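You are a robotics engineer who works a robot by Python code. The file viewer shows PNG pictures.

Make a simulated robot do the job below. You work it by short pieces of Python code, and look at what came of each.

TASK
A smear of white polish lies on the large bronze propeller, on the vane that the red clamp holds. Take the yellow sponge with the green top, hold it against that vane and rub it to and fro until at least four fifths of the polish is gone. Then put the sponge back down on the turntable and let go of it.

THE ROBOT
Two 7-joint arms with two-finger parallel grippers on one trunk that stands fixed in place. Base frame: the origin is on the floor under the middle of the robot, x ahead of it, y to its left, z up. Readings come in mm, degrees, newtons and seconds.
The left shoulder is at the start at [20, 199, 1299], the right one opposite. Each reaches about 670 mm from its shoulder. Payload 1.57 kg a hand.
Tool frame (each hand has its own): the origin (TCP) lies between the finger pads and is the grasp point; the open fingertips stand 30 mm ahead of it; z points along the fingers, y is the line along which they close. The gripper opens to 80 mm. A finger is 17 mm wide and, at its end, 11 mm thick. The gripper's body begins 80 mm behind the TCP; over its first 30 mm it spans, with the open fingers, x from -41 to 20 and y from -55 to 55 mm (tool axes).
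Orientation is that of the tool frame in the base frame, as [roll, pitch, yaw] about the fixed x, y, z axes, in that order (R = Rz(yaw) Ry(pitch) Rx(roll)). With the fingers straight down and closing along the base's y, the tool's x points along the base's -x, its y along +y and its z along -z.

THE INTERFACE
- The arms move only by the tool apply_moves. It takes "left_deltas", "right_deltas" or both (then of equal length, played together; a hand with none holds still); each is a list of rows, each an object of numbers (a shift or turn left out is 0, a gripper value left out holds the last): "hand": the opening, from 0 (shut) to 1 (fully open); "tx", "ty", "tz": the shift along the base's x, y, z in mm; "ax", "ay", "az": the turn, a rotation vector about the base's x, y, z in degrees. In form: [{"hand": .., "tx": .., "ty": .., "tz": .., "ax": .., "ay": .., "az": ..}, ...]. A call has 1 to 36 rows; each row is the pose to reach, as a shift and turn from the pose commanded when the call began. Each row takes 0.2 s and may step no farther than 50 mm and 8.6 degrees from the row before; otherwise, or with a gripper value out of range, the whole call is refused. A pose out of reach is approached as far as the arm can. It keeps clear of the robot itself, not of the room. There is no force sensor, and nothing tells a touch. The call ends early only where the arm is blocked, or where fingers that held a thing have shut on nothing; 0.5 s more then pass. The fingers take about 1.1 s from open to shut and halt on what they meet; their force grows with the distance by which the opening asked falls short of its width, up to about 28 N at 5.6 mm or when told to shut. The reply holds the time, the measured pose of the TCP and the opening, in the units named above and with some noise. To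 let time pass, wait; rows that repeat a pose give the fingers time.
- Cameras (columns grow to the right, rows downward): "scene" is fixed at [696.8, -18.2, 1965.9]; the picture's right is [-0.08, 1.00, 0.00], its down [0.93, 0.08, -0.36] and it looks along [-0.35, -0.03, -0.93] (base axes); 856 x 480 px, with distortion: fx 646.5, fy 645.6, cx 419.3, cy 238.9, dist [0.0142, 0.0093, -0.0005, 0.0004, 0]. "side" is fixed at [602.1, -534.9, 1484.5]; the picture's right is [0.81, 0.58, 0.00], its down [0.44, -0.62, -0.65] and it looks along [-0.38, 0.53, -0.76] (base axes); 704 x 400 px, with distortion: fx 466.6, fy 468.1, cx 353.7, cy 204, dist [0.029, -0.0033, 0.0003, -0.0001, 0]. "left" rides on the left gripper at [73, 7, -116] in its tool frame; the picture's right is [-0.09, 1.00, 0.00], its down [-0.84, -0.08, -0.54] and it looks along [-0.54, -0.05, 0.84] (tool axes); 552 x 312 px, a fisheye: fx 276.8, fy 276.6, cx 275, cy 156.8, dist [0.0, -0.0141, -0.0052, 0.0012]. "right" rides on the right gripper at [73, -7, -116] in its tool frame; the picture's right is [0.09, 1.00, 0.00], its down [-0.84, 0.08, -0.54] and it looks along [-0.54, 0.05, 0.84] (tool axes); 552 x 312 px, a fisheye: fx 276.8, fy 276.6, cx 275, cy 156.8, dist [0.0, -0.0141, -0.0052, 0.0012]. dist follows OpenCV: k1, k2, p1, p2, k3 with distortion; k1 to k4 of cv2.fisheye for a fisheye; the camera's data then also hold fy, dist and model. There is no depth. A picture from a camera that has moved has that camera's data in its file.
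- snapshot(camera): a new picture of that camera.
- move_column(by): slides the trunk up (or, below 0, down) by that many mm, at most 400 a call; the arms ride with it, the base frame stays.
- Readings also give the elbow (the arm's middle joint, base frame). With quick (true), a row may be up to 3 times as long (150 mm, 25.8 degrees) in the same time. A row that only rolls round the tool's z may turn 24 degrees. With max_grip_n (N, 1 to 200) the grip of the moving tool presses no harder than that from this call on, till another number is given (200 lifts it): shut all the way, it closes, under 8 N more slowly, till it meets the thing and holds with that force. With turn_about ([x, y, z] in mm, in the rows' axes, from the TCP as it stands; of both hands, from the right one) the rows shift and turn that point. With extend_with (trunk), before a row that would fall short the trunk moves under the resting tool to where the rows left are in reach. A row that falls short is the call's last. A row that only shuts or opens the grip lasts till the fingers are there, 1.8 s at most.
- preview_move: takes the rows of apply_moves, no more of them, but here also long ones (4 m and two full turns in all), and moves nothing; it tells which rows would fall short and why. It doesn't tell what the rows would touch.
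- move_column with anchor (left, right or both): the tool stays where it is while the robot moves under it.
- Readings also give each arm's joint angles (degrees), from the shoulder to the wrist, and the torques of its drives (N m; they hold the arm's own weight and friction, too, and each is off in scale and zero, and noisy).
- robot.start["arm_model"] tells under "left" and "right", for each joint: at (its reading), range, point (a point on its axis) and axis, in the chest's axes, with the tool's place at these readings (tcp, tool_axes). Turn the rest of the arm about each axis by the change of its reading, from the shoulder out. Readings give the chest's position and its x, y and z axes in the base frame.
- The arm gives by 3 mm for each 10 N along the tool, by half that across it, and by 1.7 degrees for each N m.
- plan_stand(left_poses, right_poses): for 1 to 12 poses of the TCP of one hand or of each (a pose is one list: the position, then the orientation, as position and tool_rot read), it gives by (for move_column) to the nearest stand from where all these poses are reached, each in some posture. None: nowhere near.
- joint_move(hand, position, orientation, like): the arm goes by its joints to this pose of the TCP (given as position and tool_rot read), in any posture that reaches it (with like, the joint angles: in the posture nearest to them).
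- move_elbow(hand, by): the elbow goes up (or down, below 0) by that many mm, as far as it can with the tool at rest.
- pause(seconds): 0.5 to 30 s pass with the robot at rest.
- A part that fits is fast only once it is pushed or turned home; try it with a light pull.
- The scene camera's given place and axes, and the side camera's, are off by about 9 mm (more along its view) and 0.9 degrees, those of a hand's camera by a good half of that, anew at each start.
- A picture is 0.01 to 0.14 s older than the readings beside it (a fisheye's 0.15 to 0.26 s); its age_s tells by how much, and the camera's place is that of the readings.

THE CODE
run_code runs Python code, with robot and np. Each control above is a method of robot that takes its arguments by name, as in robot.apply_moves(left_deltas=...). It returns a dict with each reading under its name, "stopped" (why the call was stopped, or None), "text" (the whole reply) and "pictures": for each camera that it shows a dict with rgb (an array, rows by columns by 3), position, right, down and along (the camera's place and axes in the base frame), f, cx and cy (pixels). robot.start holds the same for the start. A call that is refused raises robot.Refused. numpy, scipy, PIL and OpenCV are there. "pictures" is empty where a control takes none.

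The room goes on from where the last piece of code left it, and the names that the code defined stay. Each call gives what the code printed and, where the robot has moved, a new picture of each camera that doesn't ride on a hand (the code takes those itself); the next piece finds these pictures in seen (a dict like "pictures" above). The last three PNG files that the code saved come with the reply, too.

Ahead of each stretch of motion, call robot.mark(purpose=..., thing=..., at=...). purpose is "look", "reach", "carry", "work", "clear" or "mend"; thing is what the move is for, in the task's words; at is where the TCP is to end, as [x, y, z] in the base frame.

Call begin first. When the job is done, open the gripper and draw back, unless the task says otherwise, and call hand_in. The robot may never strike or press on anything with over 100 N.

Request:
begin()

```text
The code runs in /workdir/runs/start0.
time: 0.0
left_position: [397.4, 296.0, 1009.6]
left_tool_rot: [-180.0, 0.0, 180.0]
left_opening: 80.2
left_joint angles: [59.6, 46.3, -58.5, 74.9, 68.1, -92.5, 22.3]
left_joint torques: [8.39, 2.25, 3.4, 1.06, 0.02, -0.06, 0.02]
left_elbow: [183.7, 355.5, 1219.5]
right_position: [226.1, -265.9, 936.1]
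right_tool_rot: [180.0, 0.0, -180.0]
right_opening: 79.9
right_joint angles: [-4.7, 47.7, -14.3, 123.2, 44.5, -98.5, 33.3]
right_joint torques: [3.33, 4.08, 2.61, 2.55, 0.0, -0.03, 0.08]
right_elbow: [31.0, -375.1, 1130.9]
trunk travel left (down, up): [-674.0, 566.0]
chest position: [-1.5, -0.7, 1298.3]
chest axes: [[1.0, 0.0, 0.0], [0.0, 1.0, 0.0], [0.0, 0.0, 1.0]]
at 0 s; pictures: scene, side
```

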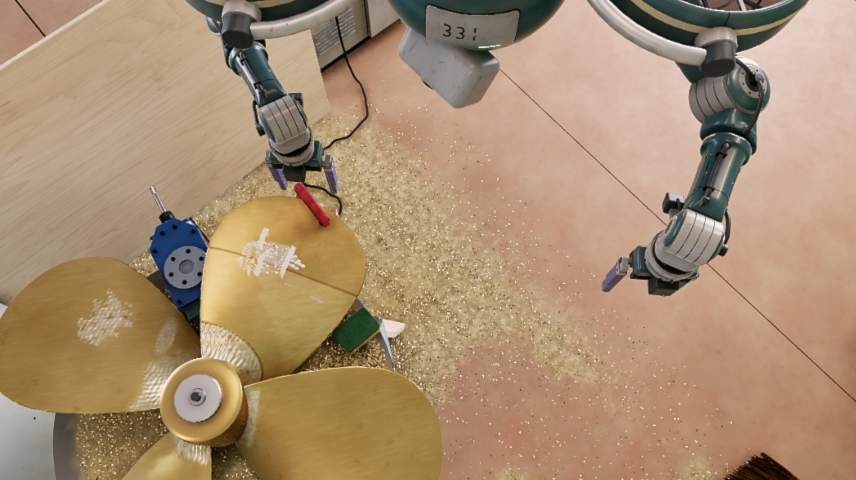

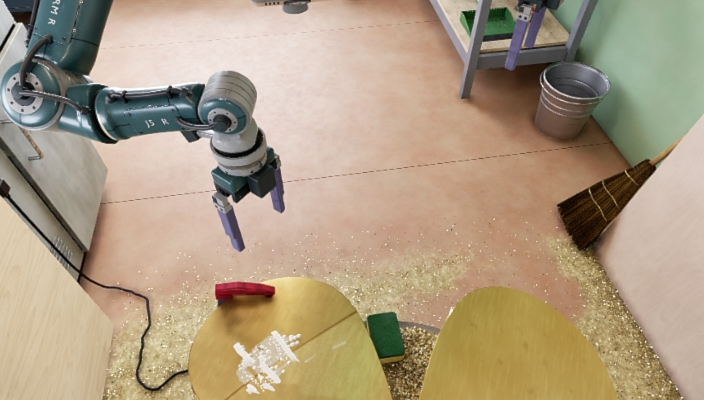

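```python
from PIL import Image
import cv2, json
s=robot.start
print({k:v for k,v in s.items() if k not in('pictures','text')})
for k,p in s['pictures'].items():
    print(k,{a:b for a,b in p.items() if a!='rgb'})
def save(p,name,box=None,sc=1):
    im=Image.fromarray(p['rgb'])
    if box: im=im.crop(box)
    im=im.resize((int(im.width*sc),int(im.height*sc)),Image.BICUBIC)
    im.save(name)
P0=dict(s['pictures'])
save(P0['scene'],'a.png',(180,160,460,420),4)
save(P0['side'],'b.png',(170,240,490,400),4)
r=robot.snapshot(camera='right')
P0['right']=r['pictures']['right']
print({a:b for a,b in P0['right'].items() if a!='rgb'})
save(P0['right'],'c.png',None,2)
```

```text
{'stopped': None, 'time': 0.0, 'left_position': [397.4, 296.0, 1009.6], 'left_tool_rot': [-180.0, 0.0, 180.0], 'left_opening': 80.2, 'left_joint angles': [59.6, 46.3, -58.5, 74.9, 68.1, -92.5, 22.3], 'left_joint torques': [8.39, 2.25, 3.4, 1.06, 0.02, -0.06, 0.02], 'left_elbow': [183.7, 355.5, 1219.5], 'right_position': [226.1, -265.9, 936.1], 'right_tool_rot': [180.0, 0.0, -180.0], 'right_opening': 79.9, 'right_joint angles': [-4.7, 47.7, -14.3, 123.2, 44.5, -98.5, 33.3], 'right_joint torques': [3.33, 4.08, 2.61, 2.55, 0.0, -0.03, 0.08], 'right_elbow': [31.0, -375.1, 1130.9], 'trunk travel left (down, up)': [-674.0, 566.0], 'chest position': [-1.5, -0.7, 1298.3], 'chest axes': [[1.0, 0.0, 0.0], [0.0, 1.0, 0.0], [0.0, 0.0, 1.0]], 'arm_model': {'left': {'at': [59.64, 46.34, -58.45, 74.86, 68.05, -92.51, 22.3], 'range': [[-66.0, 170.0], [-23.0, 147.0], [-147.0, 147.0], [2.0, 144.0], [-164.0, 164.0], [-115.0, 115.0], [-172.0, 172.0]], 'point': [[20.0, 137.8, 0.0], [20.0, 198.9, 0.0], [62.7, 250.9, -25.0], [183.4, 356.6, -79.8], [258.3, 352.1, -86.5], [397.1, 295.2, -79.9], [397.1, 295.2, -134.9]], 'axis': [[0.0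, -1.0, 0.0], [0.5054, 0.0, 0.8629], [-0.5957, -0.7235, 0.3489], [-0.1041, -0.3612, -0.9266], [-0.9244, 0.379, -0.0439], [-0.3794, -0.9253, 0.0], [-0.0001, 0.0, 1.0]], 'slides': [False, False, False, False, False, False, False], 'tcp': [397.1, 295.2, -289.9], 'tool_axes': [[-1.0, -0.0001, -0.0001], [-0.0001, 1.0, 0.0], [0.0001, 0.0, -1.0]]}, 'right': {'at': [-4.75, 47.72, -14.35, 123.21, 44.51, -98.48, 33.34], 'range': [[-66.0, 170.0], [-23.0, 147.0], [-147.0, 147.0], [2.0, 144.0], [-164.0, 164.0], [-115.0, 115.0], [-172.0, 172.0]], 'point': [[20.0, -137.8, 0.0], [20.0, -198.9, 0.0], [16.0, -252.0, -48.1], [31.6, -371.6, -167.2], [102.3, -346.9, -175.3], [226.3, -265.1, -153.2], [226.3, -265.2, -208.2]], 'axis': [[0.0, -1.0, 0.0], [-0.9966, 0.0, 0.0827], [-0.0557, -0.7399, -0.6704], [0.3062, -0.6517, 0.6939], [0.8256, 0.5447, 0.1472], [0.5506, -0.8348, 0.0006], [0.0001, -0.0007, -1.0]], 'slides': [False, False, False, False, False, False, False], 'tcp': [226.3, -265.3, -363.2], 'tool_axes': [[-1.0, -0.0012, -0.0001], [-0.0012, 1.0, -0.0007], [0.0001, -0.0007, -1.0]]}}}
scene {'position': array([ 696.8,  -18.2, 1965.9]), 'right': array([-0.0815,  0.9967,  0.    ]), 'down': array([ 0.9314,  0.0762, -0.3559]), 'along': array([-0.3548, -0.029 , -0.9345]), 'f': 646.5, 'cx': 419.3, 'cy': 238.9, 'fy': 645.6, 'dist': array([ 0.0142,  0.0093, -0.0005,  0.0004,  0.    ]), 'model': 'radial', 'age_s': 0.043}
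right {'position': array([ 153. , -272.5, 1051.5]), 'right': array([-0.0919,  0.9957, -0.0022]), 'down': array([0.8355, 0.0782, 0.5439]), 'along': array([ 0.5418,  0.0482, -0.8392]), 'f': 276.8, 'cx': 275.0, 'cy': 156.8, 'fy': 276.6, 'dist': array([ 0.    , -0.0141, -0.0052,  0.0012]), 'model': 'fisheye', 'age_s': 0.168}
left {'position': array([ 324. ,  301.4, 1125.6]), 'right': array([9.160e-02, 9.958e-01, 3.000e-04]), 'down': array([ 0.8365, -0.0771,  0.5425]), 'along': array([ 0.5402, -0.0495, -0.84  ]), 'f': 276.8, 'cx': 275.0, 'cy': 156.8, 'fy': 276.6, 'dist': array([ 0.    , -0.0141, -0.0052,  0.0012]), 'model': 'fisheye', 'age_s': 0.241}
side {'position': array([ 602.1, -534.9, 1484.5]), 'right': array([0.815 , 0.5795, 0.    ]), 'down': array([ 0.4412, -0.6205, -0.6483]), 'along': array([-0.3757,  0.5283, -0.7614]), 'f': 466.6, 'cx': 353.7, 'cy': 204.0, 'fy': 468.1, 'dist': array([ 0.029 , -0.0033,  0.0003, -0.0001,  0.    ]), 'model': 'radial', 'age_s': 0.023}
{'position': array([ 153. , -272.5, 1051.5]), 'right': array([-0.0919,  0.9957, -0.0022]), 'down': array([0.8355, 0.0782, 0.5439]), 'along': array([ 0.5418,  0.0482, -0.8392]), 'f': 276.8, 'cx': 275.0, 'cy': 156.8, 'fy': 276.6, 'dist': array([ 0.    , -0.0141, -0.0052,  0.0012]), 'model': 'fisheye', 'age_s': 0.168}
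at 0 s; pictures: a.png, b.png, c.png
```

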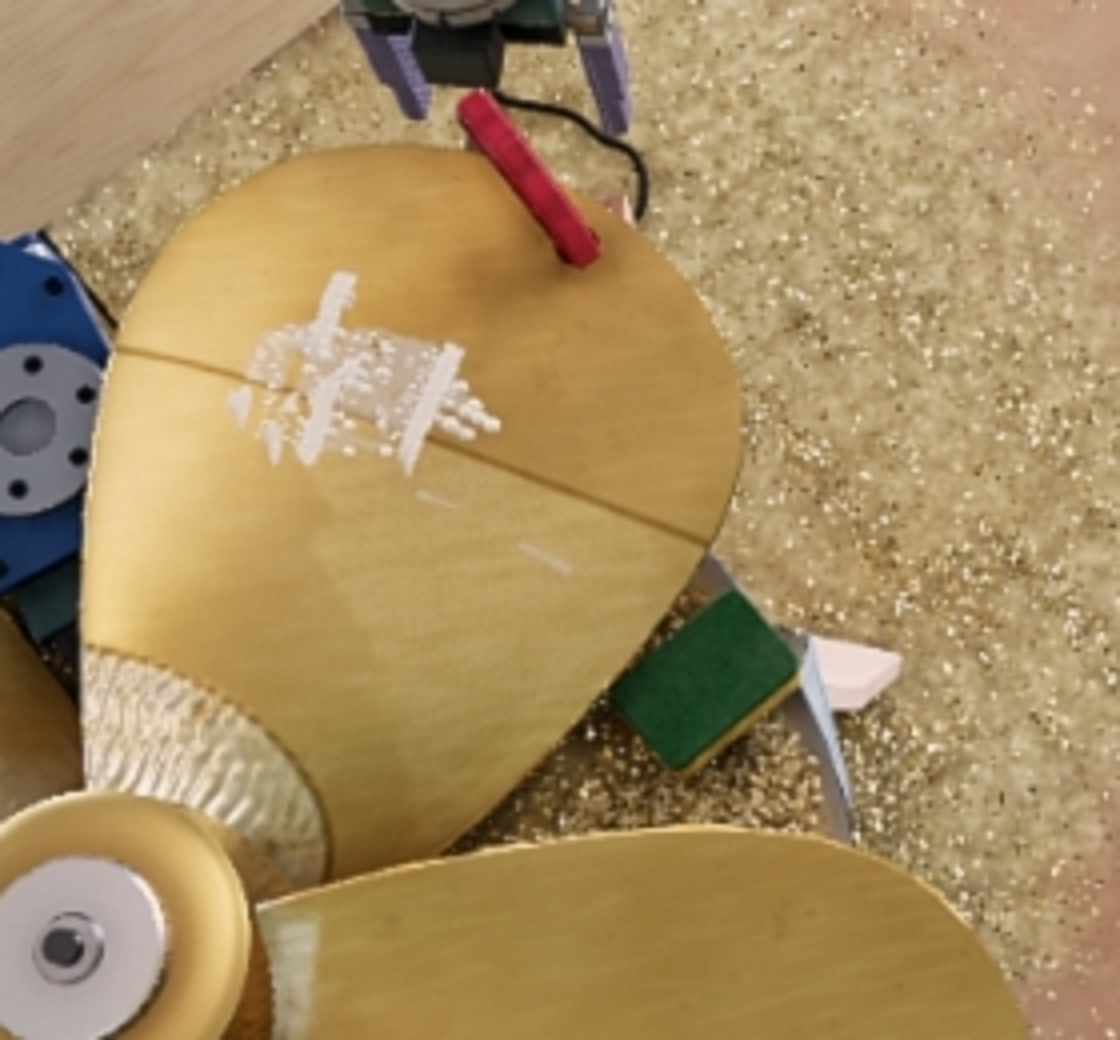

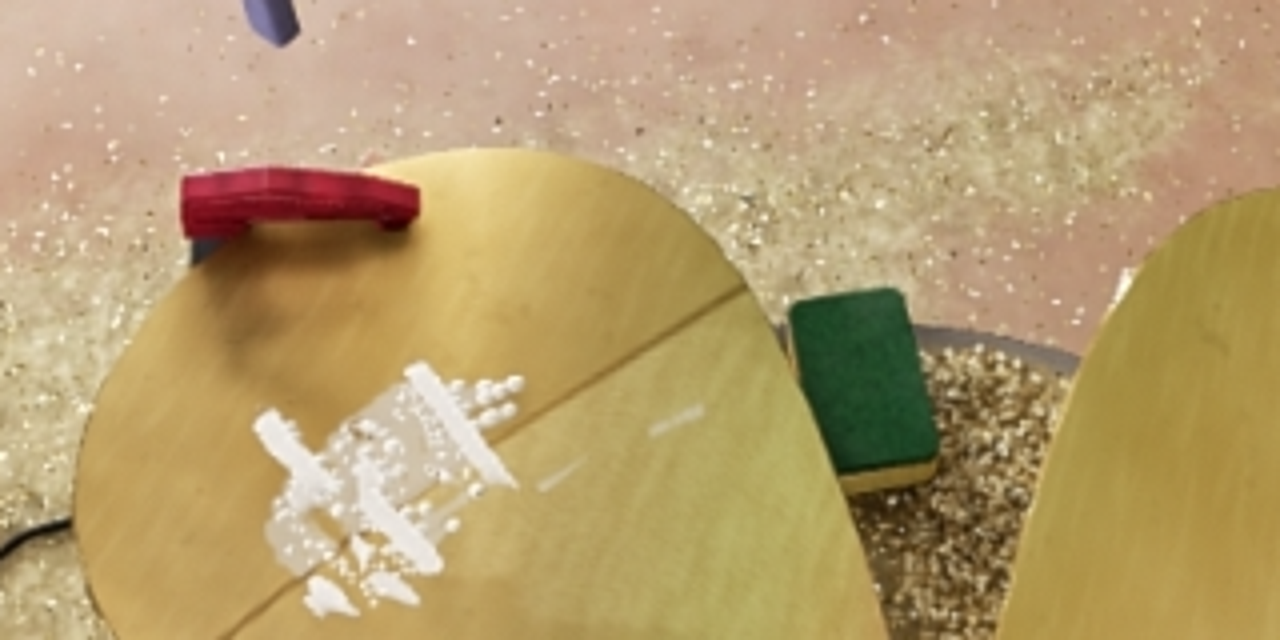

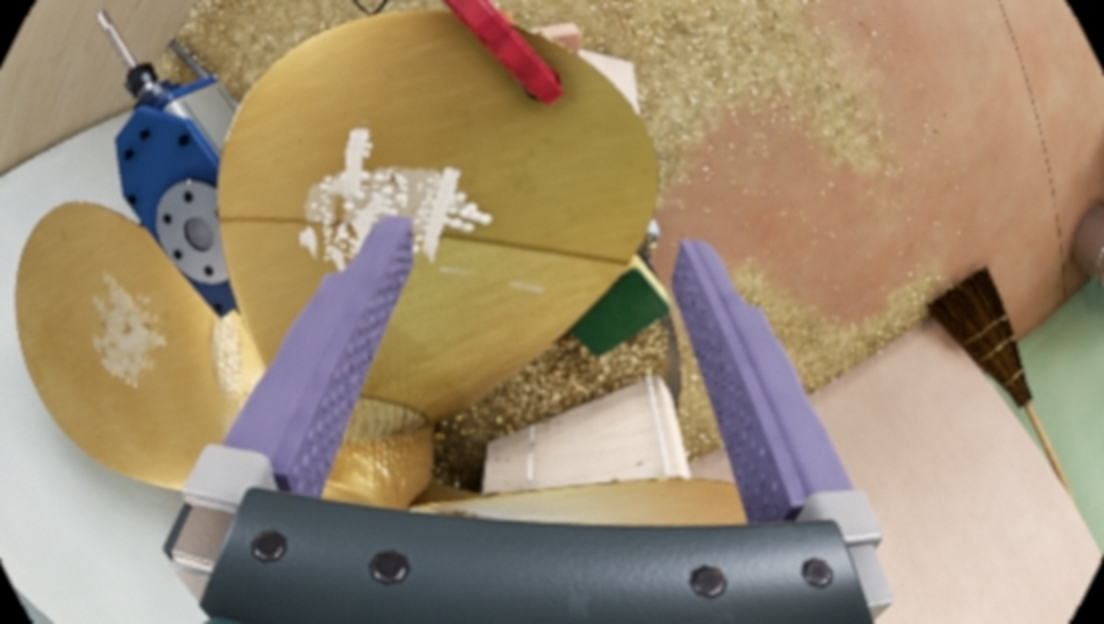

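```python
def ray(p,uv):
    K=np.array([[p['f'],0,p['cx']],[0,p['fy'],p['cy']],[0,0,1.]])
    a=np.array(uv,float).reshape(-1,1,2)
    if p['model']=='fisheye': n=cv2.fisheye.undistortPoints(a,K,np.array(p['dist'],float))
    else: n=cv2.undistortPoints(a,K,np.array(p['dist'],float))
    n=n.reshape(-1,2)
    d=n[:,:1]*p['right']+n[:,1:]*p['down']+p['along']
    d/=np.linalg.norm(d,axis=1)[:,None]
    return d[0] if np.ndim(uv)==1 else d
def proj(p,X):
    X=np.array(X,float); one=X.ndim==1
    X=X.reshape(-1,3)-p['position']
    c=np.stack([X@p['right'],X@p['down'],X@p['along']],1)
    if p['model']=='fisheye':
        r=np.hypot(c[:,0],c[:,1]); th=np.arctan2(r,c[:,2]); k=p['dist']
        td=th*(1+k[0]*th**2+k[1]*th**4+k[2]*th**6+k[3]*th**8)
        x=c[:,0]/np.maximum(r,1e-9)*td; y=c[:,1]/np.maximum(r,1e-9)*td
    else:
        x0=c[:,0]/c[:,2]; y0=c[:,1]/c[:,2]; k=p['dist']; r2=x0**2+y0**2
        g=1+k[0]*r2+k[1]*r2**2+k[4]*r2**3
        x=x0*g+2*k[2]*x0*y0+k[3]*(r2+2*x0**2); y=y0*g+k[2]*(r2+2*y0**2)+2*k[3]*x0*y0
    o=np.stack([x*p['f']+p['cx'],y*p['fy']+p['cy']],1)
    return o[0] if one else o
def tri(obs):
    A=np.zeros((3,3));b=np.zeros(3)
    for p,uv in obs:
        d=ray(p,uv);M=np.eye(3)-np.outer(d,d);A+=M;b+=M@p['position']
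    X=np.linalg.solve(A,b)
    return X,[np.round(proj(p,X)-uv,1).tolist() for p,uv in obs]
def onz(p,uv,z):
    d=ray(p,uv); return p['position']+d*(z-p['position'][2])/d[2]
sc=lambda x,y:(180+x/4-.5,160+y/4-.5)
sd=lambda x,y:(170+x/4-.5,240+y/4-.5)
rh=lambda x,y:(x/2-.5,y/2-.5)
F={'smearTop':[sc(345,274),sd(266,413),rh(360,129)],
'barTop':[sc(453,346),sd(414,366),rh(452,169)],
'barBot':[sc(408,472),sd(516,487),rh(430,261)],
'dotR':[sc(493,425),sd(516,383),rh(486,219)],
'dash2b':[sc(570,572),sd(703,410),rh(543,290)],
'dash2a':[sc(521,546),sd(650,433),rh(510,285)],
'dash1a':[sc(417,493),sd(540,488),rh(441,269)],
'lineR':[sc(708,546),sd(747,287),rh(630,263)],
'clampTip':[sc(588,255),sd(418,195),rh(553,96)],
'spA':[sc(735,589),sd(789,304),rh(634,266)],
'spB':[sc(802,664),sd(901,287),rh(670,311)],
'spC':[sc(675,773),sd(940,457),rh(597,357)],
'blobL':[sc(239,403),sd(325,595),rh(308,240)],
}
for k,v in F.items():
    o=list(zip([P0['scene'],P0['side'],P0['right']],v))
    X,e=tri(o);print(k,X.round(1),e, tri(o[:2])[0].round(0),tri(o[1:])[0].round(0),tri(o[::2])[0].round(0))
save(P0['left'],'a.png',None,2)
save(P0['scene'],'b.png',None,2)
save(P0['side'],'c.png',None,2)
```

```text
smearTop [ 236.9 -376.9  729.8] [[-2.3, 3.2], [-3.7, -2.7], [4.1, -0.2]] [ 232. -375.  718.] [ 241. -380.  726.] [ 234. -374.  743.]
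barTop [ 266.1 -320.6  711.9] [[-2.6, 3.6], [-3.9, -2.4], [4.7, -0.3]] [ 262. -317.  701.] [ 271. -323.  708.] [ 262. -319.  724.]
barBot [ 335.8 -335.1  709.5] [[-3.5, 4.1], [-4.4, -3.2], [4.8, -0.3]] [ 332. -331.  696.] [ 342. -338.  705.] [ 330. -333.  721.]
dotR [ 304.1 -297.2  701.1] [[-3.2, 3.8], [-3.8, -2.4], [5.0, -0.5]] [ 300. -293.  689.] [ 309. -300.  697.] [ 299. -296.  711.]
dash2b [ 372.2 -251.6  676. ] [[-3.2, 4.0], [-4.3, -1.9], [4.9, -0.1]] [ 370. -247.  669.] [ 378. -254.  672.] [ 367. -252.  683.]
dash2a [ 363.  -277.2  687.5] [[-3.6, 3.7], [-3.9, -2.1], [5.2, -0.3]] [ 360. -272.  677.] [ 368. -280.  685.] [ 358. -277.  695.]
dash1a [ 344.1 -328.8  705.4] [[-2.9, 3.6], [-4.0, -2.6], [4.2, -0.2]] [ 341. -326.  695.] [ 349. -332.  702.] [ 339. -328.  715.]
lineR [ 349.2 -183.9  660.4] [[-2.8, 4.3], [-4.0, -1.4], [4.8, -0.3]] [ 347. -179.  655.] [ 355. -186.  656.] [ 344. -186.  667.]
clampTip [ 212.3 -258.1  715.2] [[-3.0, 3.9], [-4.0, -1.5], [7.0, -0.6]] [ 207. -253.  706.] [ 217. -261.  713.] [ 209. -259.  725.]
spA [ 364.6 -171.4  636. ] [[-3.4, 4.1], [-4.5, -0.4], [6.4, 0.2]] [ 363. -165.  633.] [ 370. -174.  633.] [ 360. -174.  639.]
spB [ 404.4 -131.9  638.8] [[-3.7, 5.1], [-4.7, -1.0], [5.9, -0.1]] [ 402. -126.  636.] [ 411. -134.  634.] [ 399. -135.  643.]
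spC [ 464.6 -191.7  635. ] [[-3.8, 4.6], [-4.6, -1.8], [4.8, -0.0]] [ 463. -186.  629.] [ 472. -194.  631.] [ 458. -193.  641.]
blobL [ 312.1 -417.3  735.2] [[-2.6, 3.2], [-3.5, -3.3], [3.2, -0.4]] [ 308. -416.  722.] [ 317. -420.  732.] [ 307. -413.  746.]
at 0 s; pictures: a.png, b.png, c.png
```

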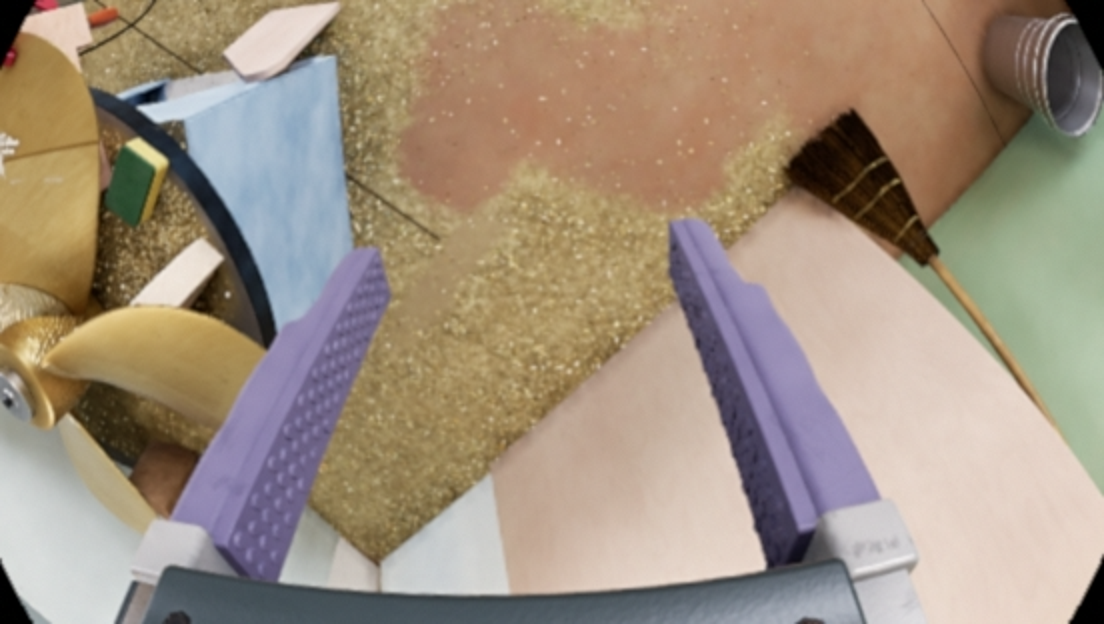

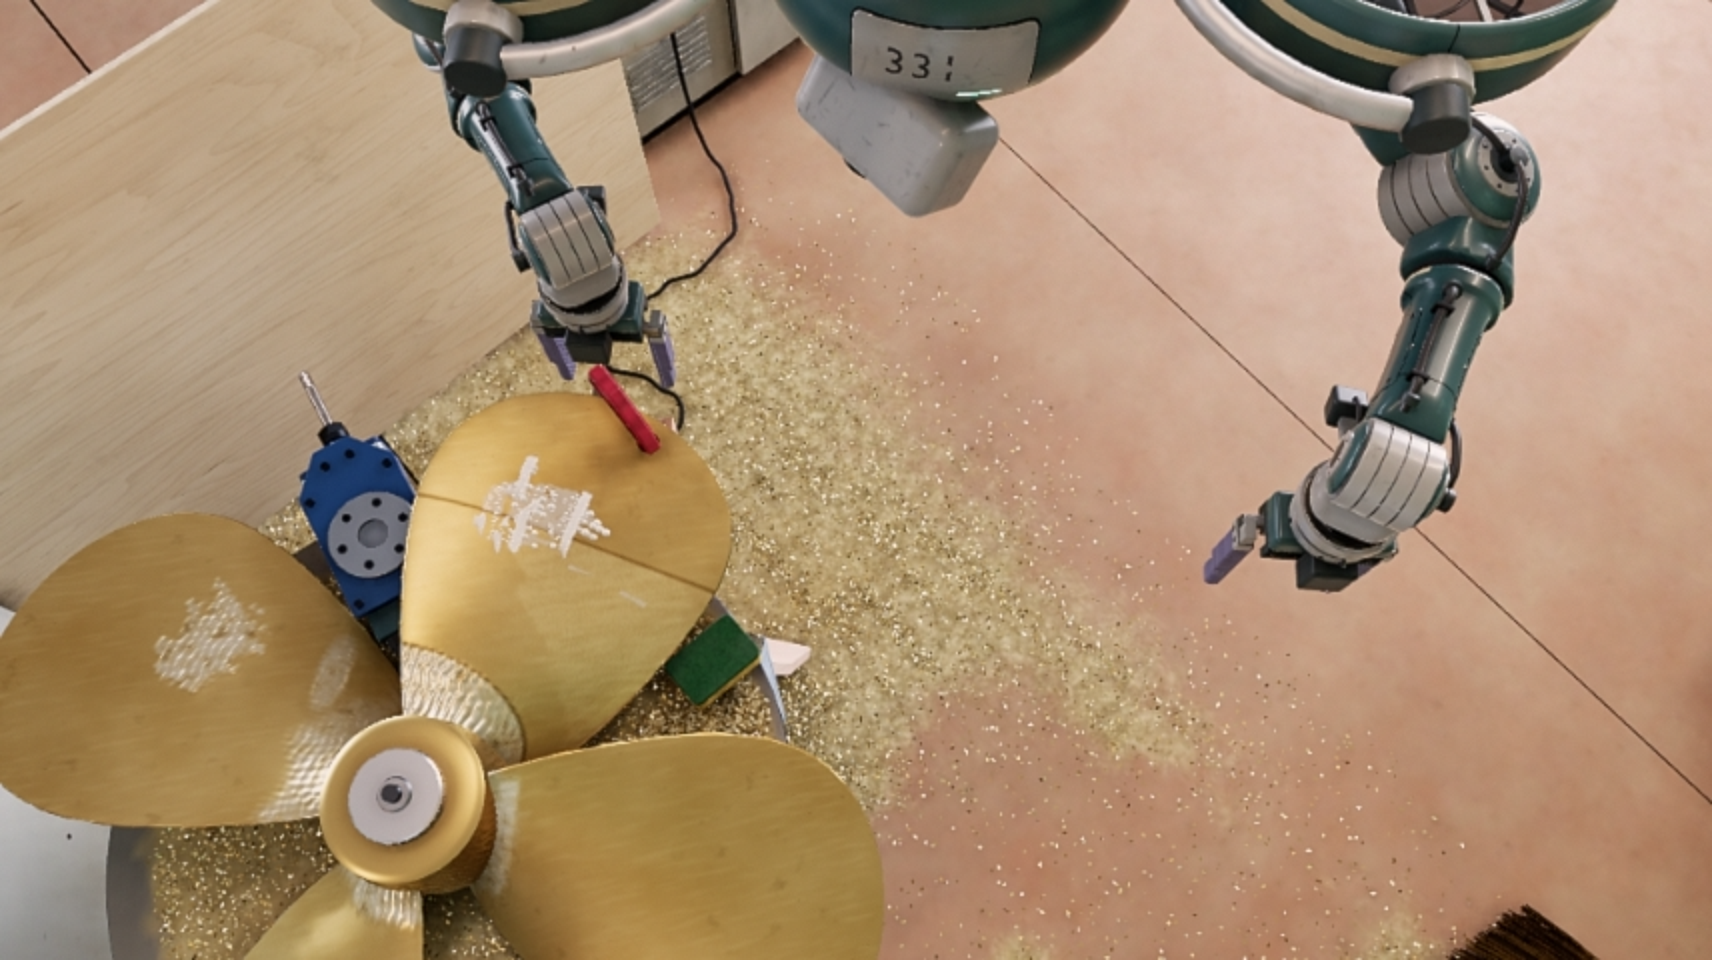

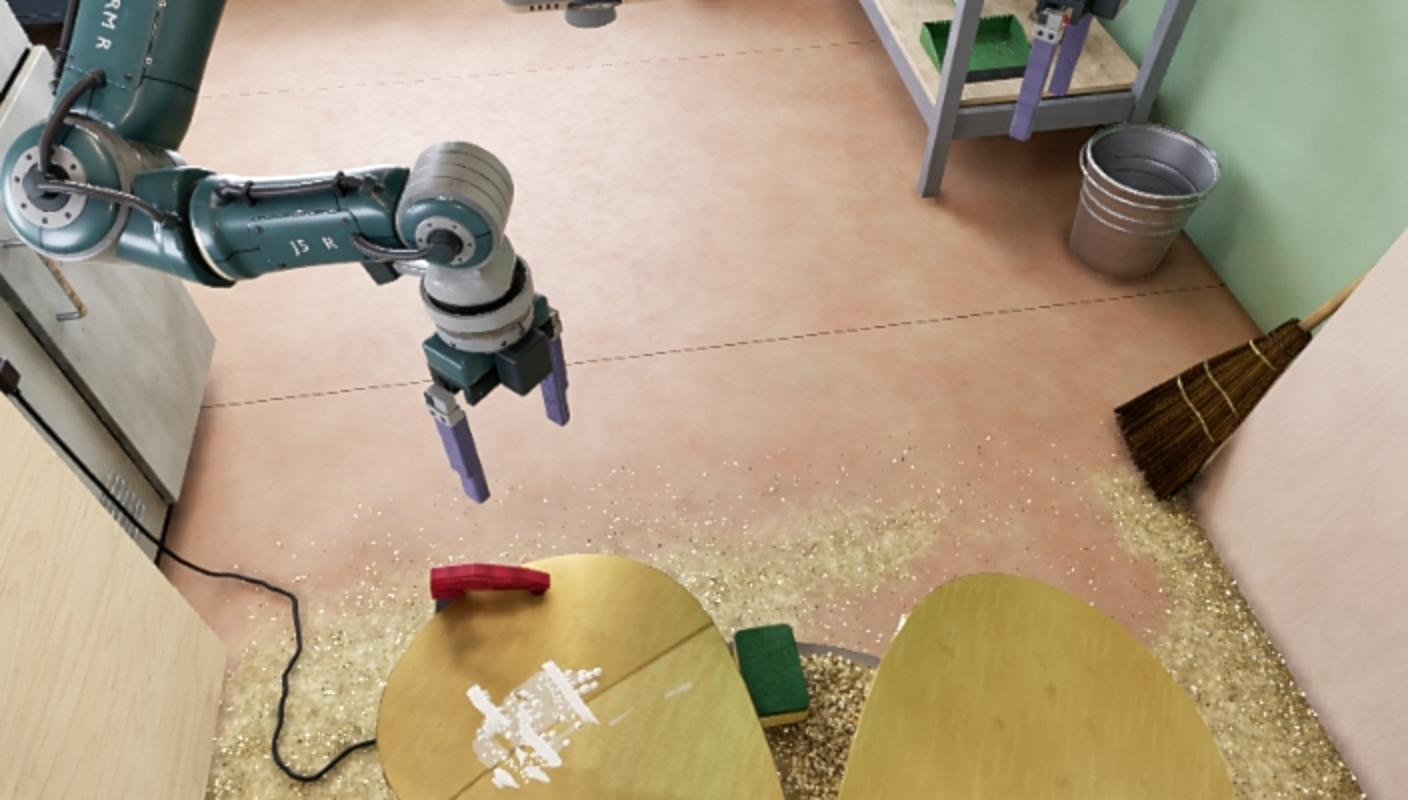

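```python
from PIL import ImageDraw
def avgsnap(cam,n=5):
    ps=[robot.snapshot(camera=cam)['pictures'][cam] for i in range(n)]
    p=dict(ps[-1]); p['rgb']=np.mean([q['rgb'].astype(float) for q in ps],0).round().astype(np.uint8)
    for k in('position','right','down','along'): p[k]=np.mean([q[k] for q in ps],0)
    return p
A0={c:avgsnap(c) for c in ['scene','side','left','right']}
def crop(p,box,sc,pts=None,step=10):
    im=Image.fromarray(p['rgb'] if isinstance(p,dict) else p).crop(box); im=im.resize((int(im.width*sc),int(im.height*sc)),Image.LANCZOS)
    d=ImageDraw.Draw(im)
    for x in range((box[0]//step+1)*step,box[2],step):
        X=(x-box[0]+.5)*sc; d.line([X,0,X,8],fill='cyan'); d.text((X+2,8),str(x),fill='blue')
    for y in range((box[1]//step+1)*step,box[3],step):
        Y=(y-box[1]+.5)*sc; d.line([0,Y,8,Y],fill='cyan'); d.text((10,Y-5),str(y),fill='blue')
    for x in range((box[0]//step+1)*step,box[2],step):
        for y in range((box[1]//step+1)*step,box[3],step):
            X=(x-box[0]+.5)*sc;Y=(y-box[1]+.5)*sc; d.ellipse([X-1,Y-1,X+1,Y+1],fill='cyan')
    if pts is not None:
        for u,v in pts:
            X=(u-box[0]+.5)*sc;Y=(v-box[1]+.5)*sc; d.ellipse([X-2,Y-2,X+2,Y+2],fill='red')
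    return im
def montage(ims,name,cols=2):
    w=max(i.width for i in ims);h=max(i.height for i in ims);rows=(len(ims)+cols-1)//cols
    M=Image.new('RGB',(w*cols,h*rows))
    for k,i in enumerate(ims): M.paste(i,((k%cols)*w,(k//cols)*h))
    M.save(name)
from scipy.spatial.transform import Rotation as Rot
def Rm(rpy): return Rot.from_euler('xyz',rpy,degrees=True).as_matrix()
def tips(pos,rpy,op=80):
    L=[[x,sy*(op/2+t),30] for sy in(-1,1) for x in(-8.5,8.5) for t in(0,11)]
    return np.array(L)@Rm(rpy).T+pos
tr=tips(s['right_position'],s['right_tool_rot']);tl=tips(s['left_position'],s['left_tool_rot'])
montage([crop(A0['scene'],(265,150,345,210),8,proj(A0['scene'],tr)),crop(A0['scene'],(580,250,660,310),8,proj(A0['scene'],tl)),
 crop(A0['side'],(215,195,295,255),8,proj(A0['side'],tr)),crop(A0['side'],(480,20,560,80),8,proj(A0['side'],tl))],'a.png')
montage([crop(A0['scene'],(320,295,400,360),8),crop(A0['side'],(345,305,425,370),8),crop(A0['right'],(270,120,350,185),8),crop(A0['left'],(30,55,110,120),8)],'b.png')
```

```text
at 0 s; pictures: a.png, b.png
```

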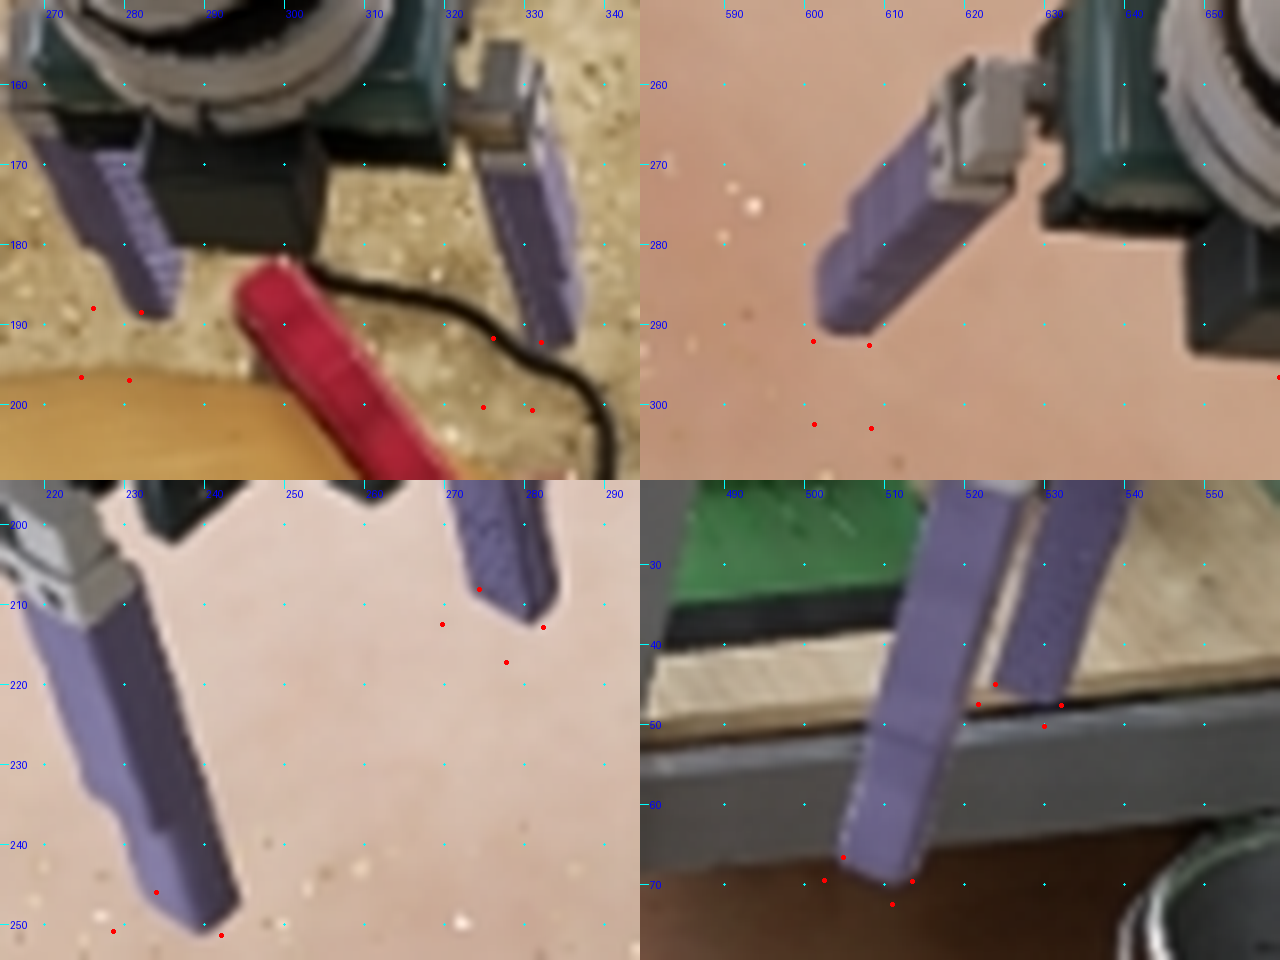

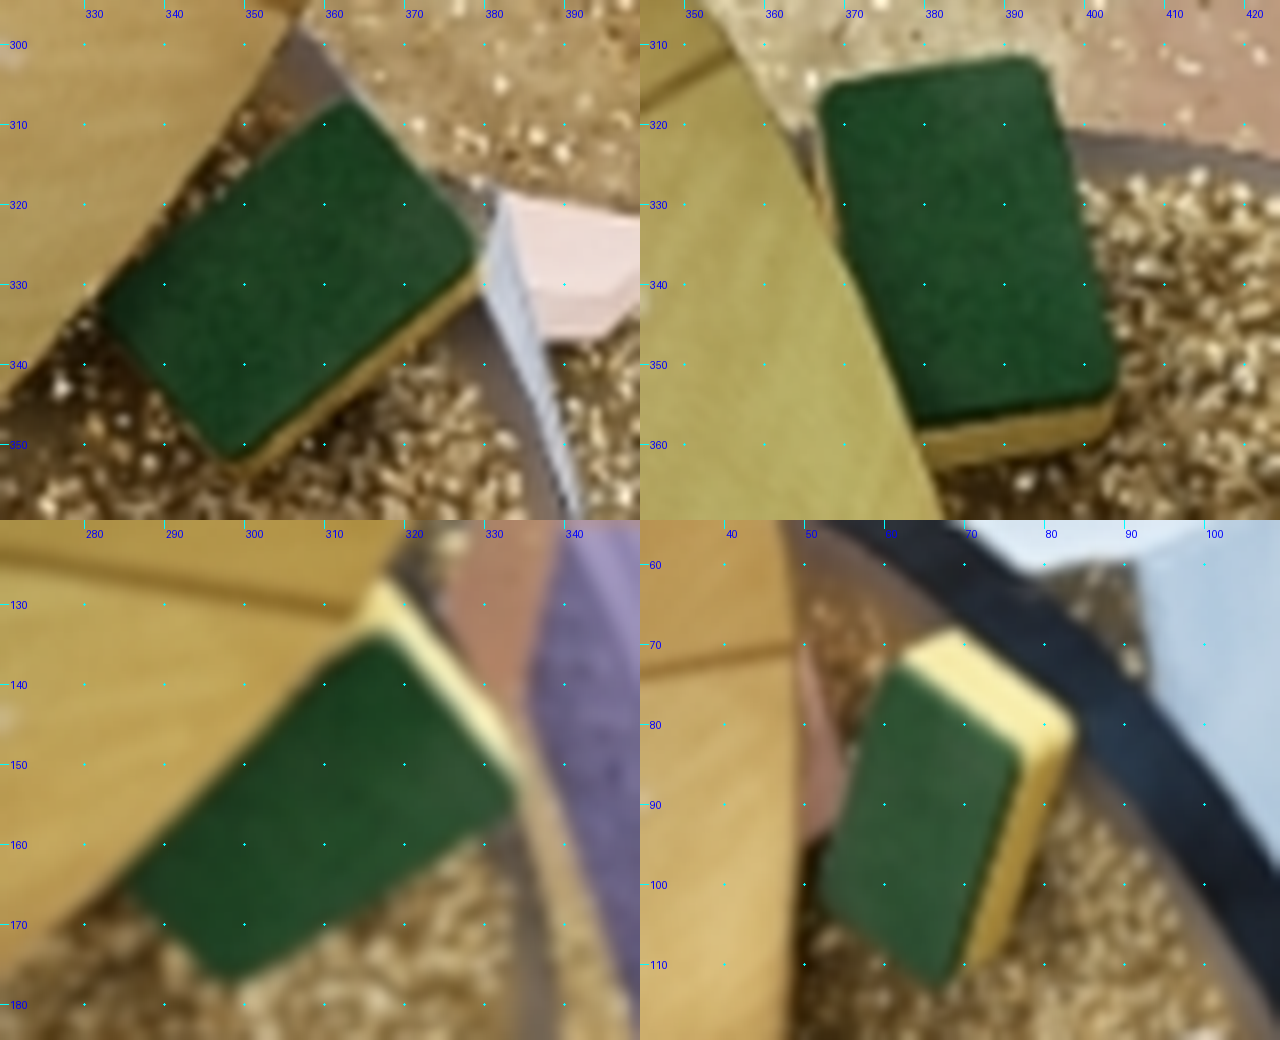

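```python
montage([crop(A0['right'],(160,95,240,155),8,proj(A0['right'],tr)),crop(A0['right'],(315,100,395,160),8,proj(A0['right'],tr)),
 crop(A0['left'],(145,100,225,160),8,proj(A0['left'],tl)),crop(A0['left'],(315,95,395,155),8,proj(A0['left'],tl))],'a.png')
montage([crop(A0['scene'],(230,220,330,310),7),crop(A0['side'],(225,310,325,400),7),crop(A0['right'],(145,55,255,145),7),crop(A0['left'],(0,30,100,120),7)],'b.png')
montage([crop(A0['scene'],(150,345,270,460),5),crop(A0['left'],(0,110,140,230),5),crop(A0['right'],(150,160,380,280),3.3),crop(A0['left'],(0,0,140,120),5)],'c.png')
```

```text
at 0 s; pictures: a.png, b.png, c.png
```

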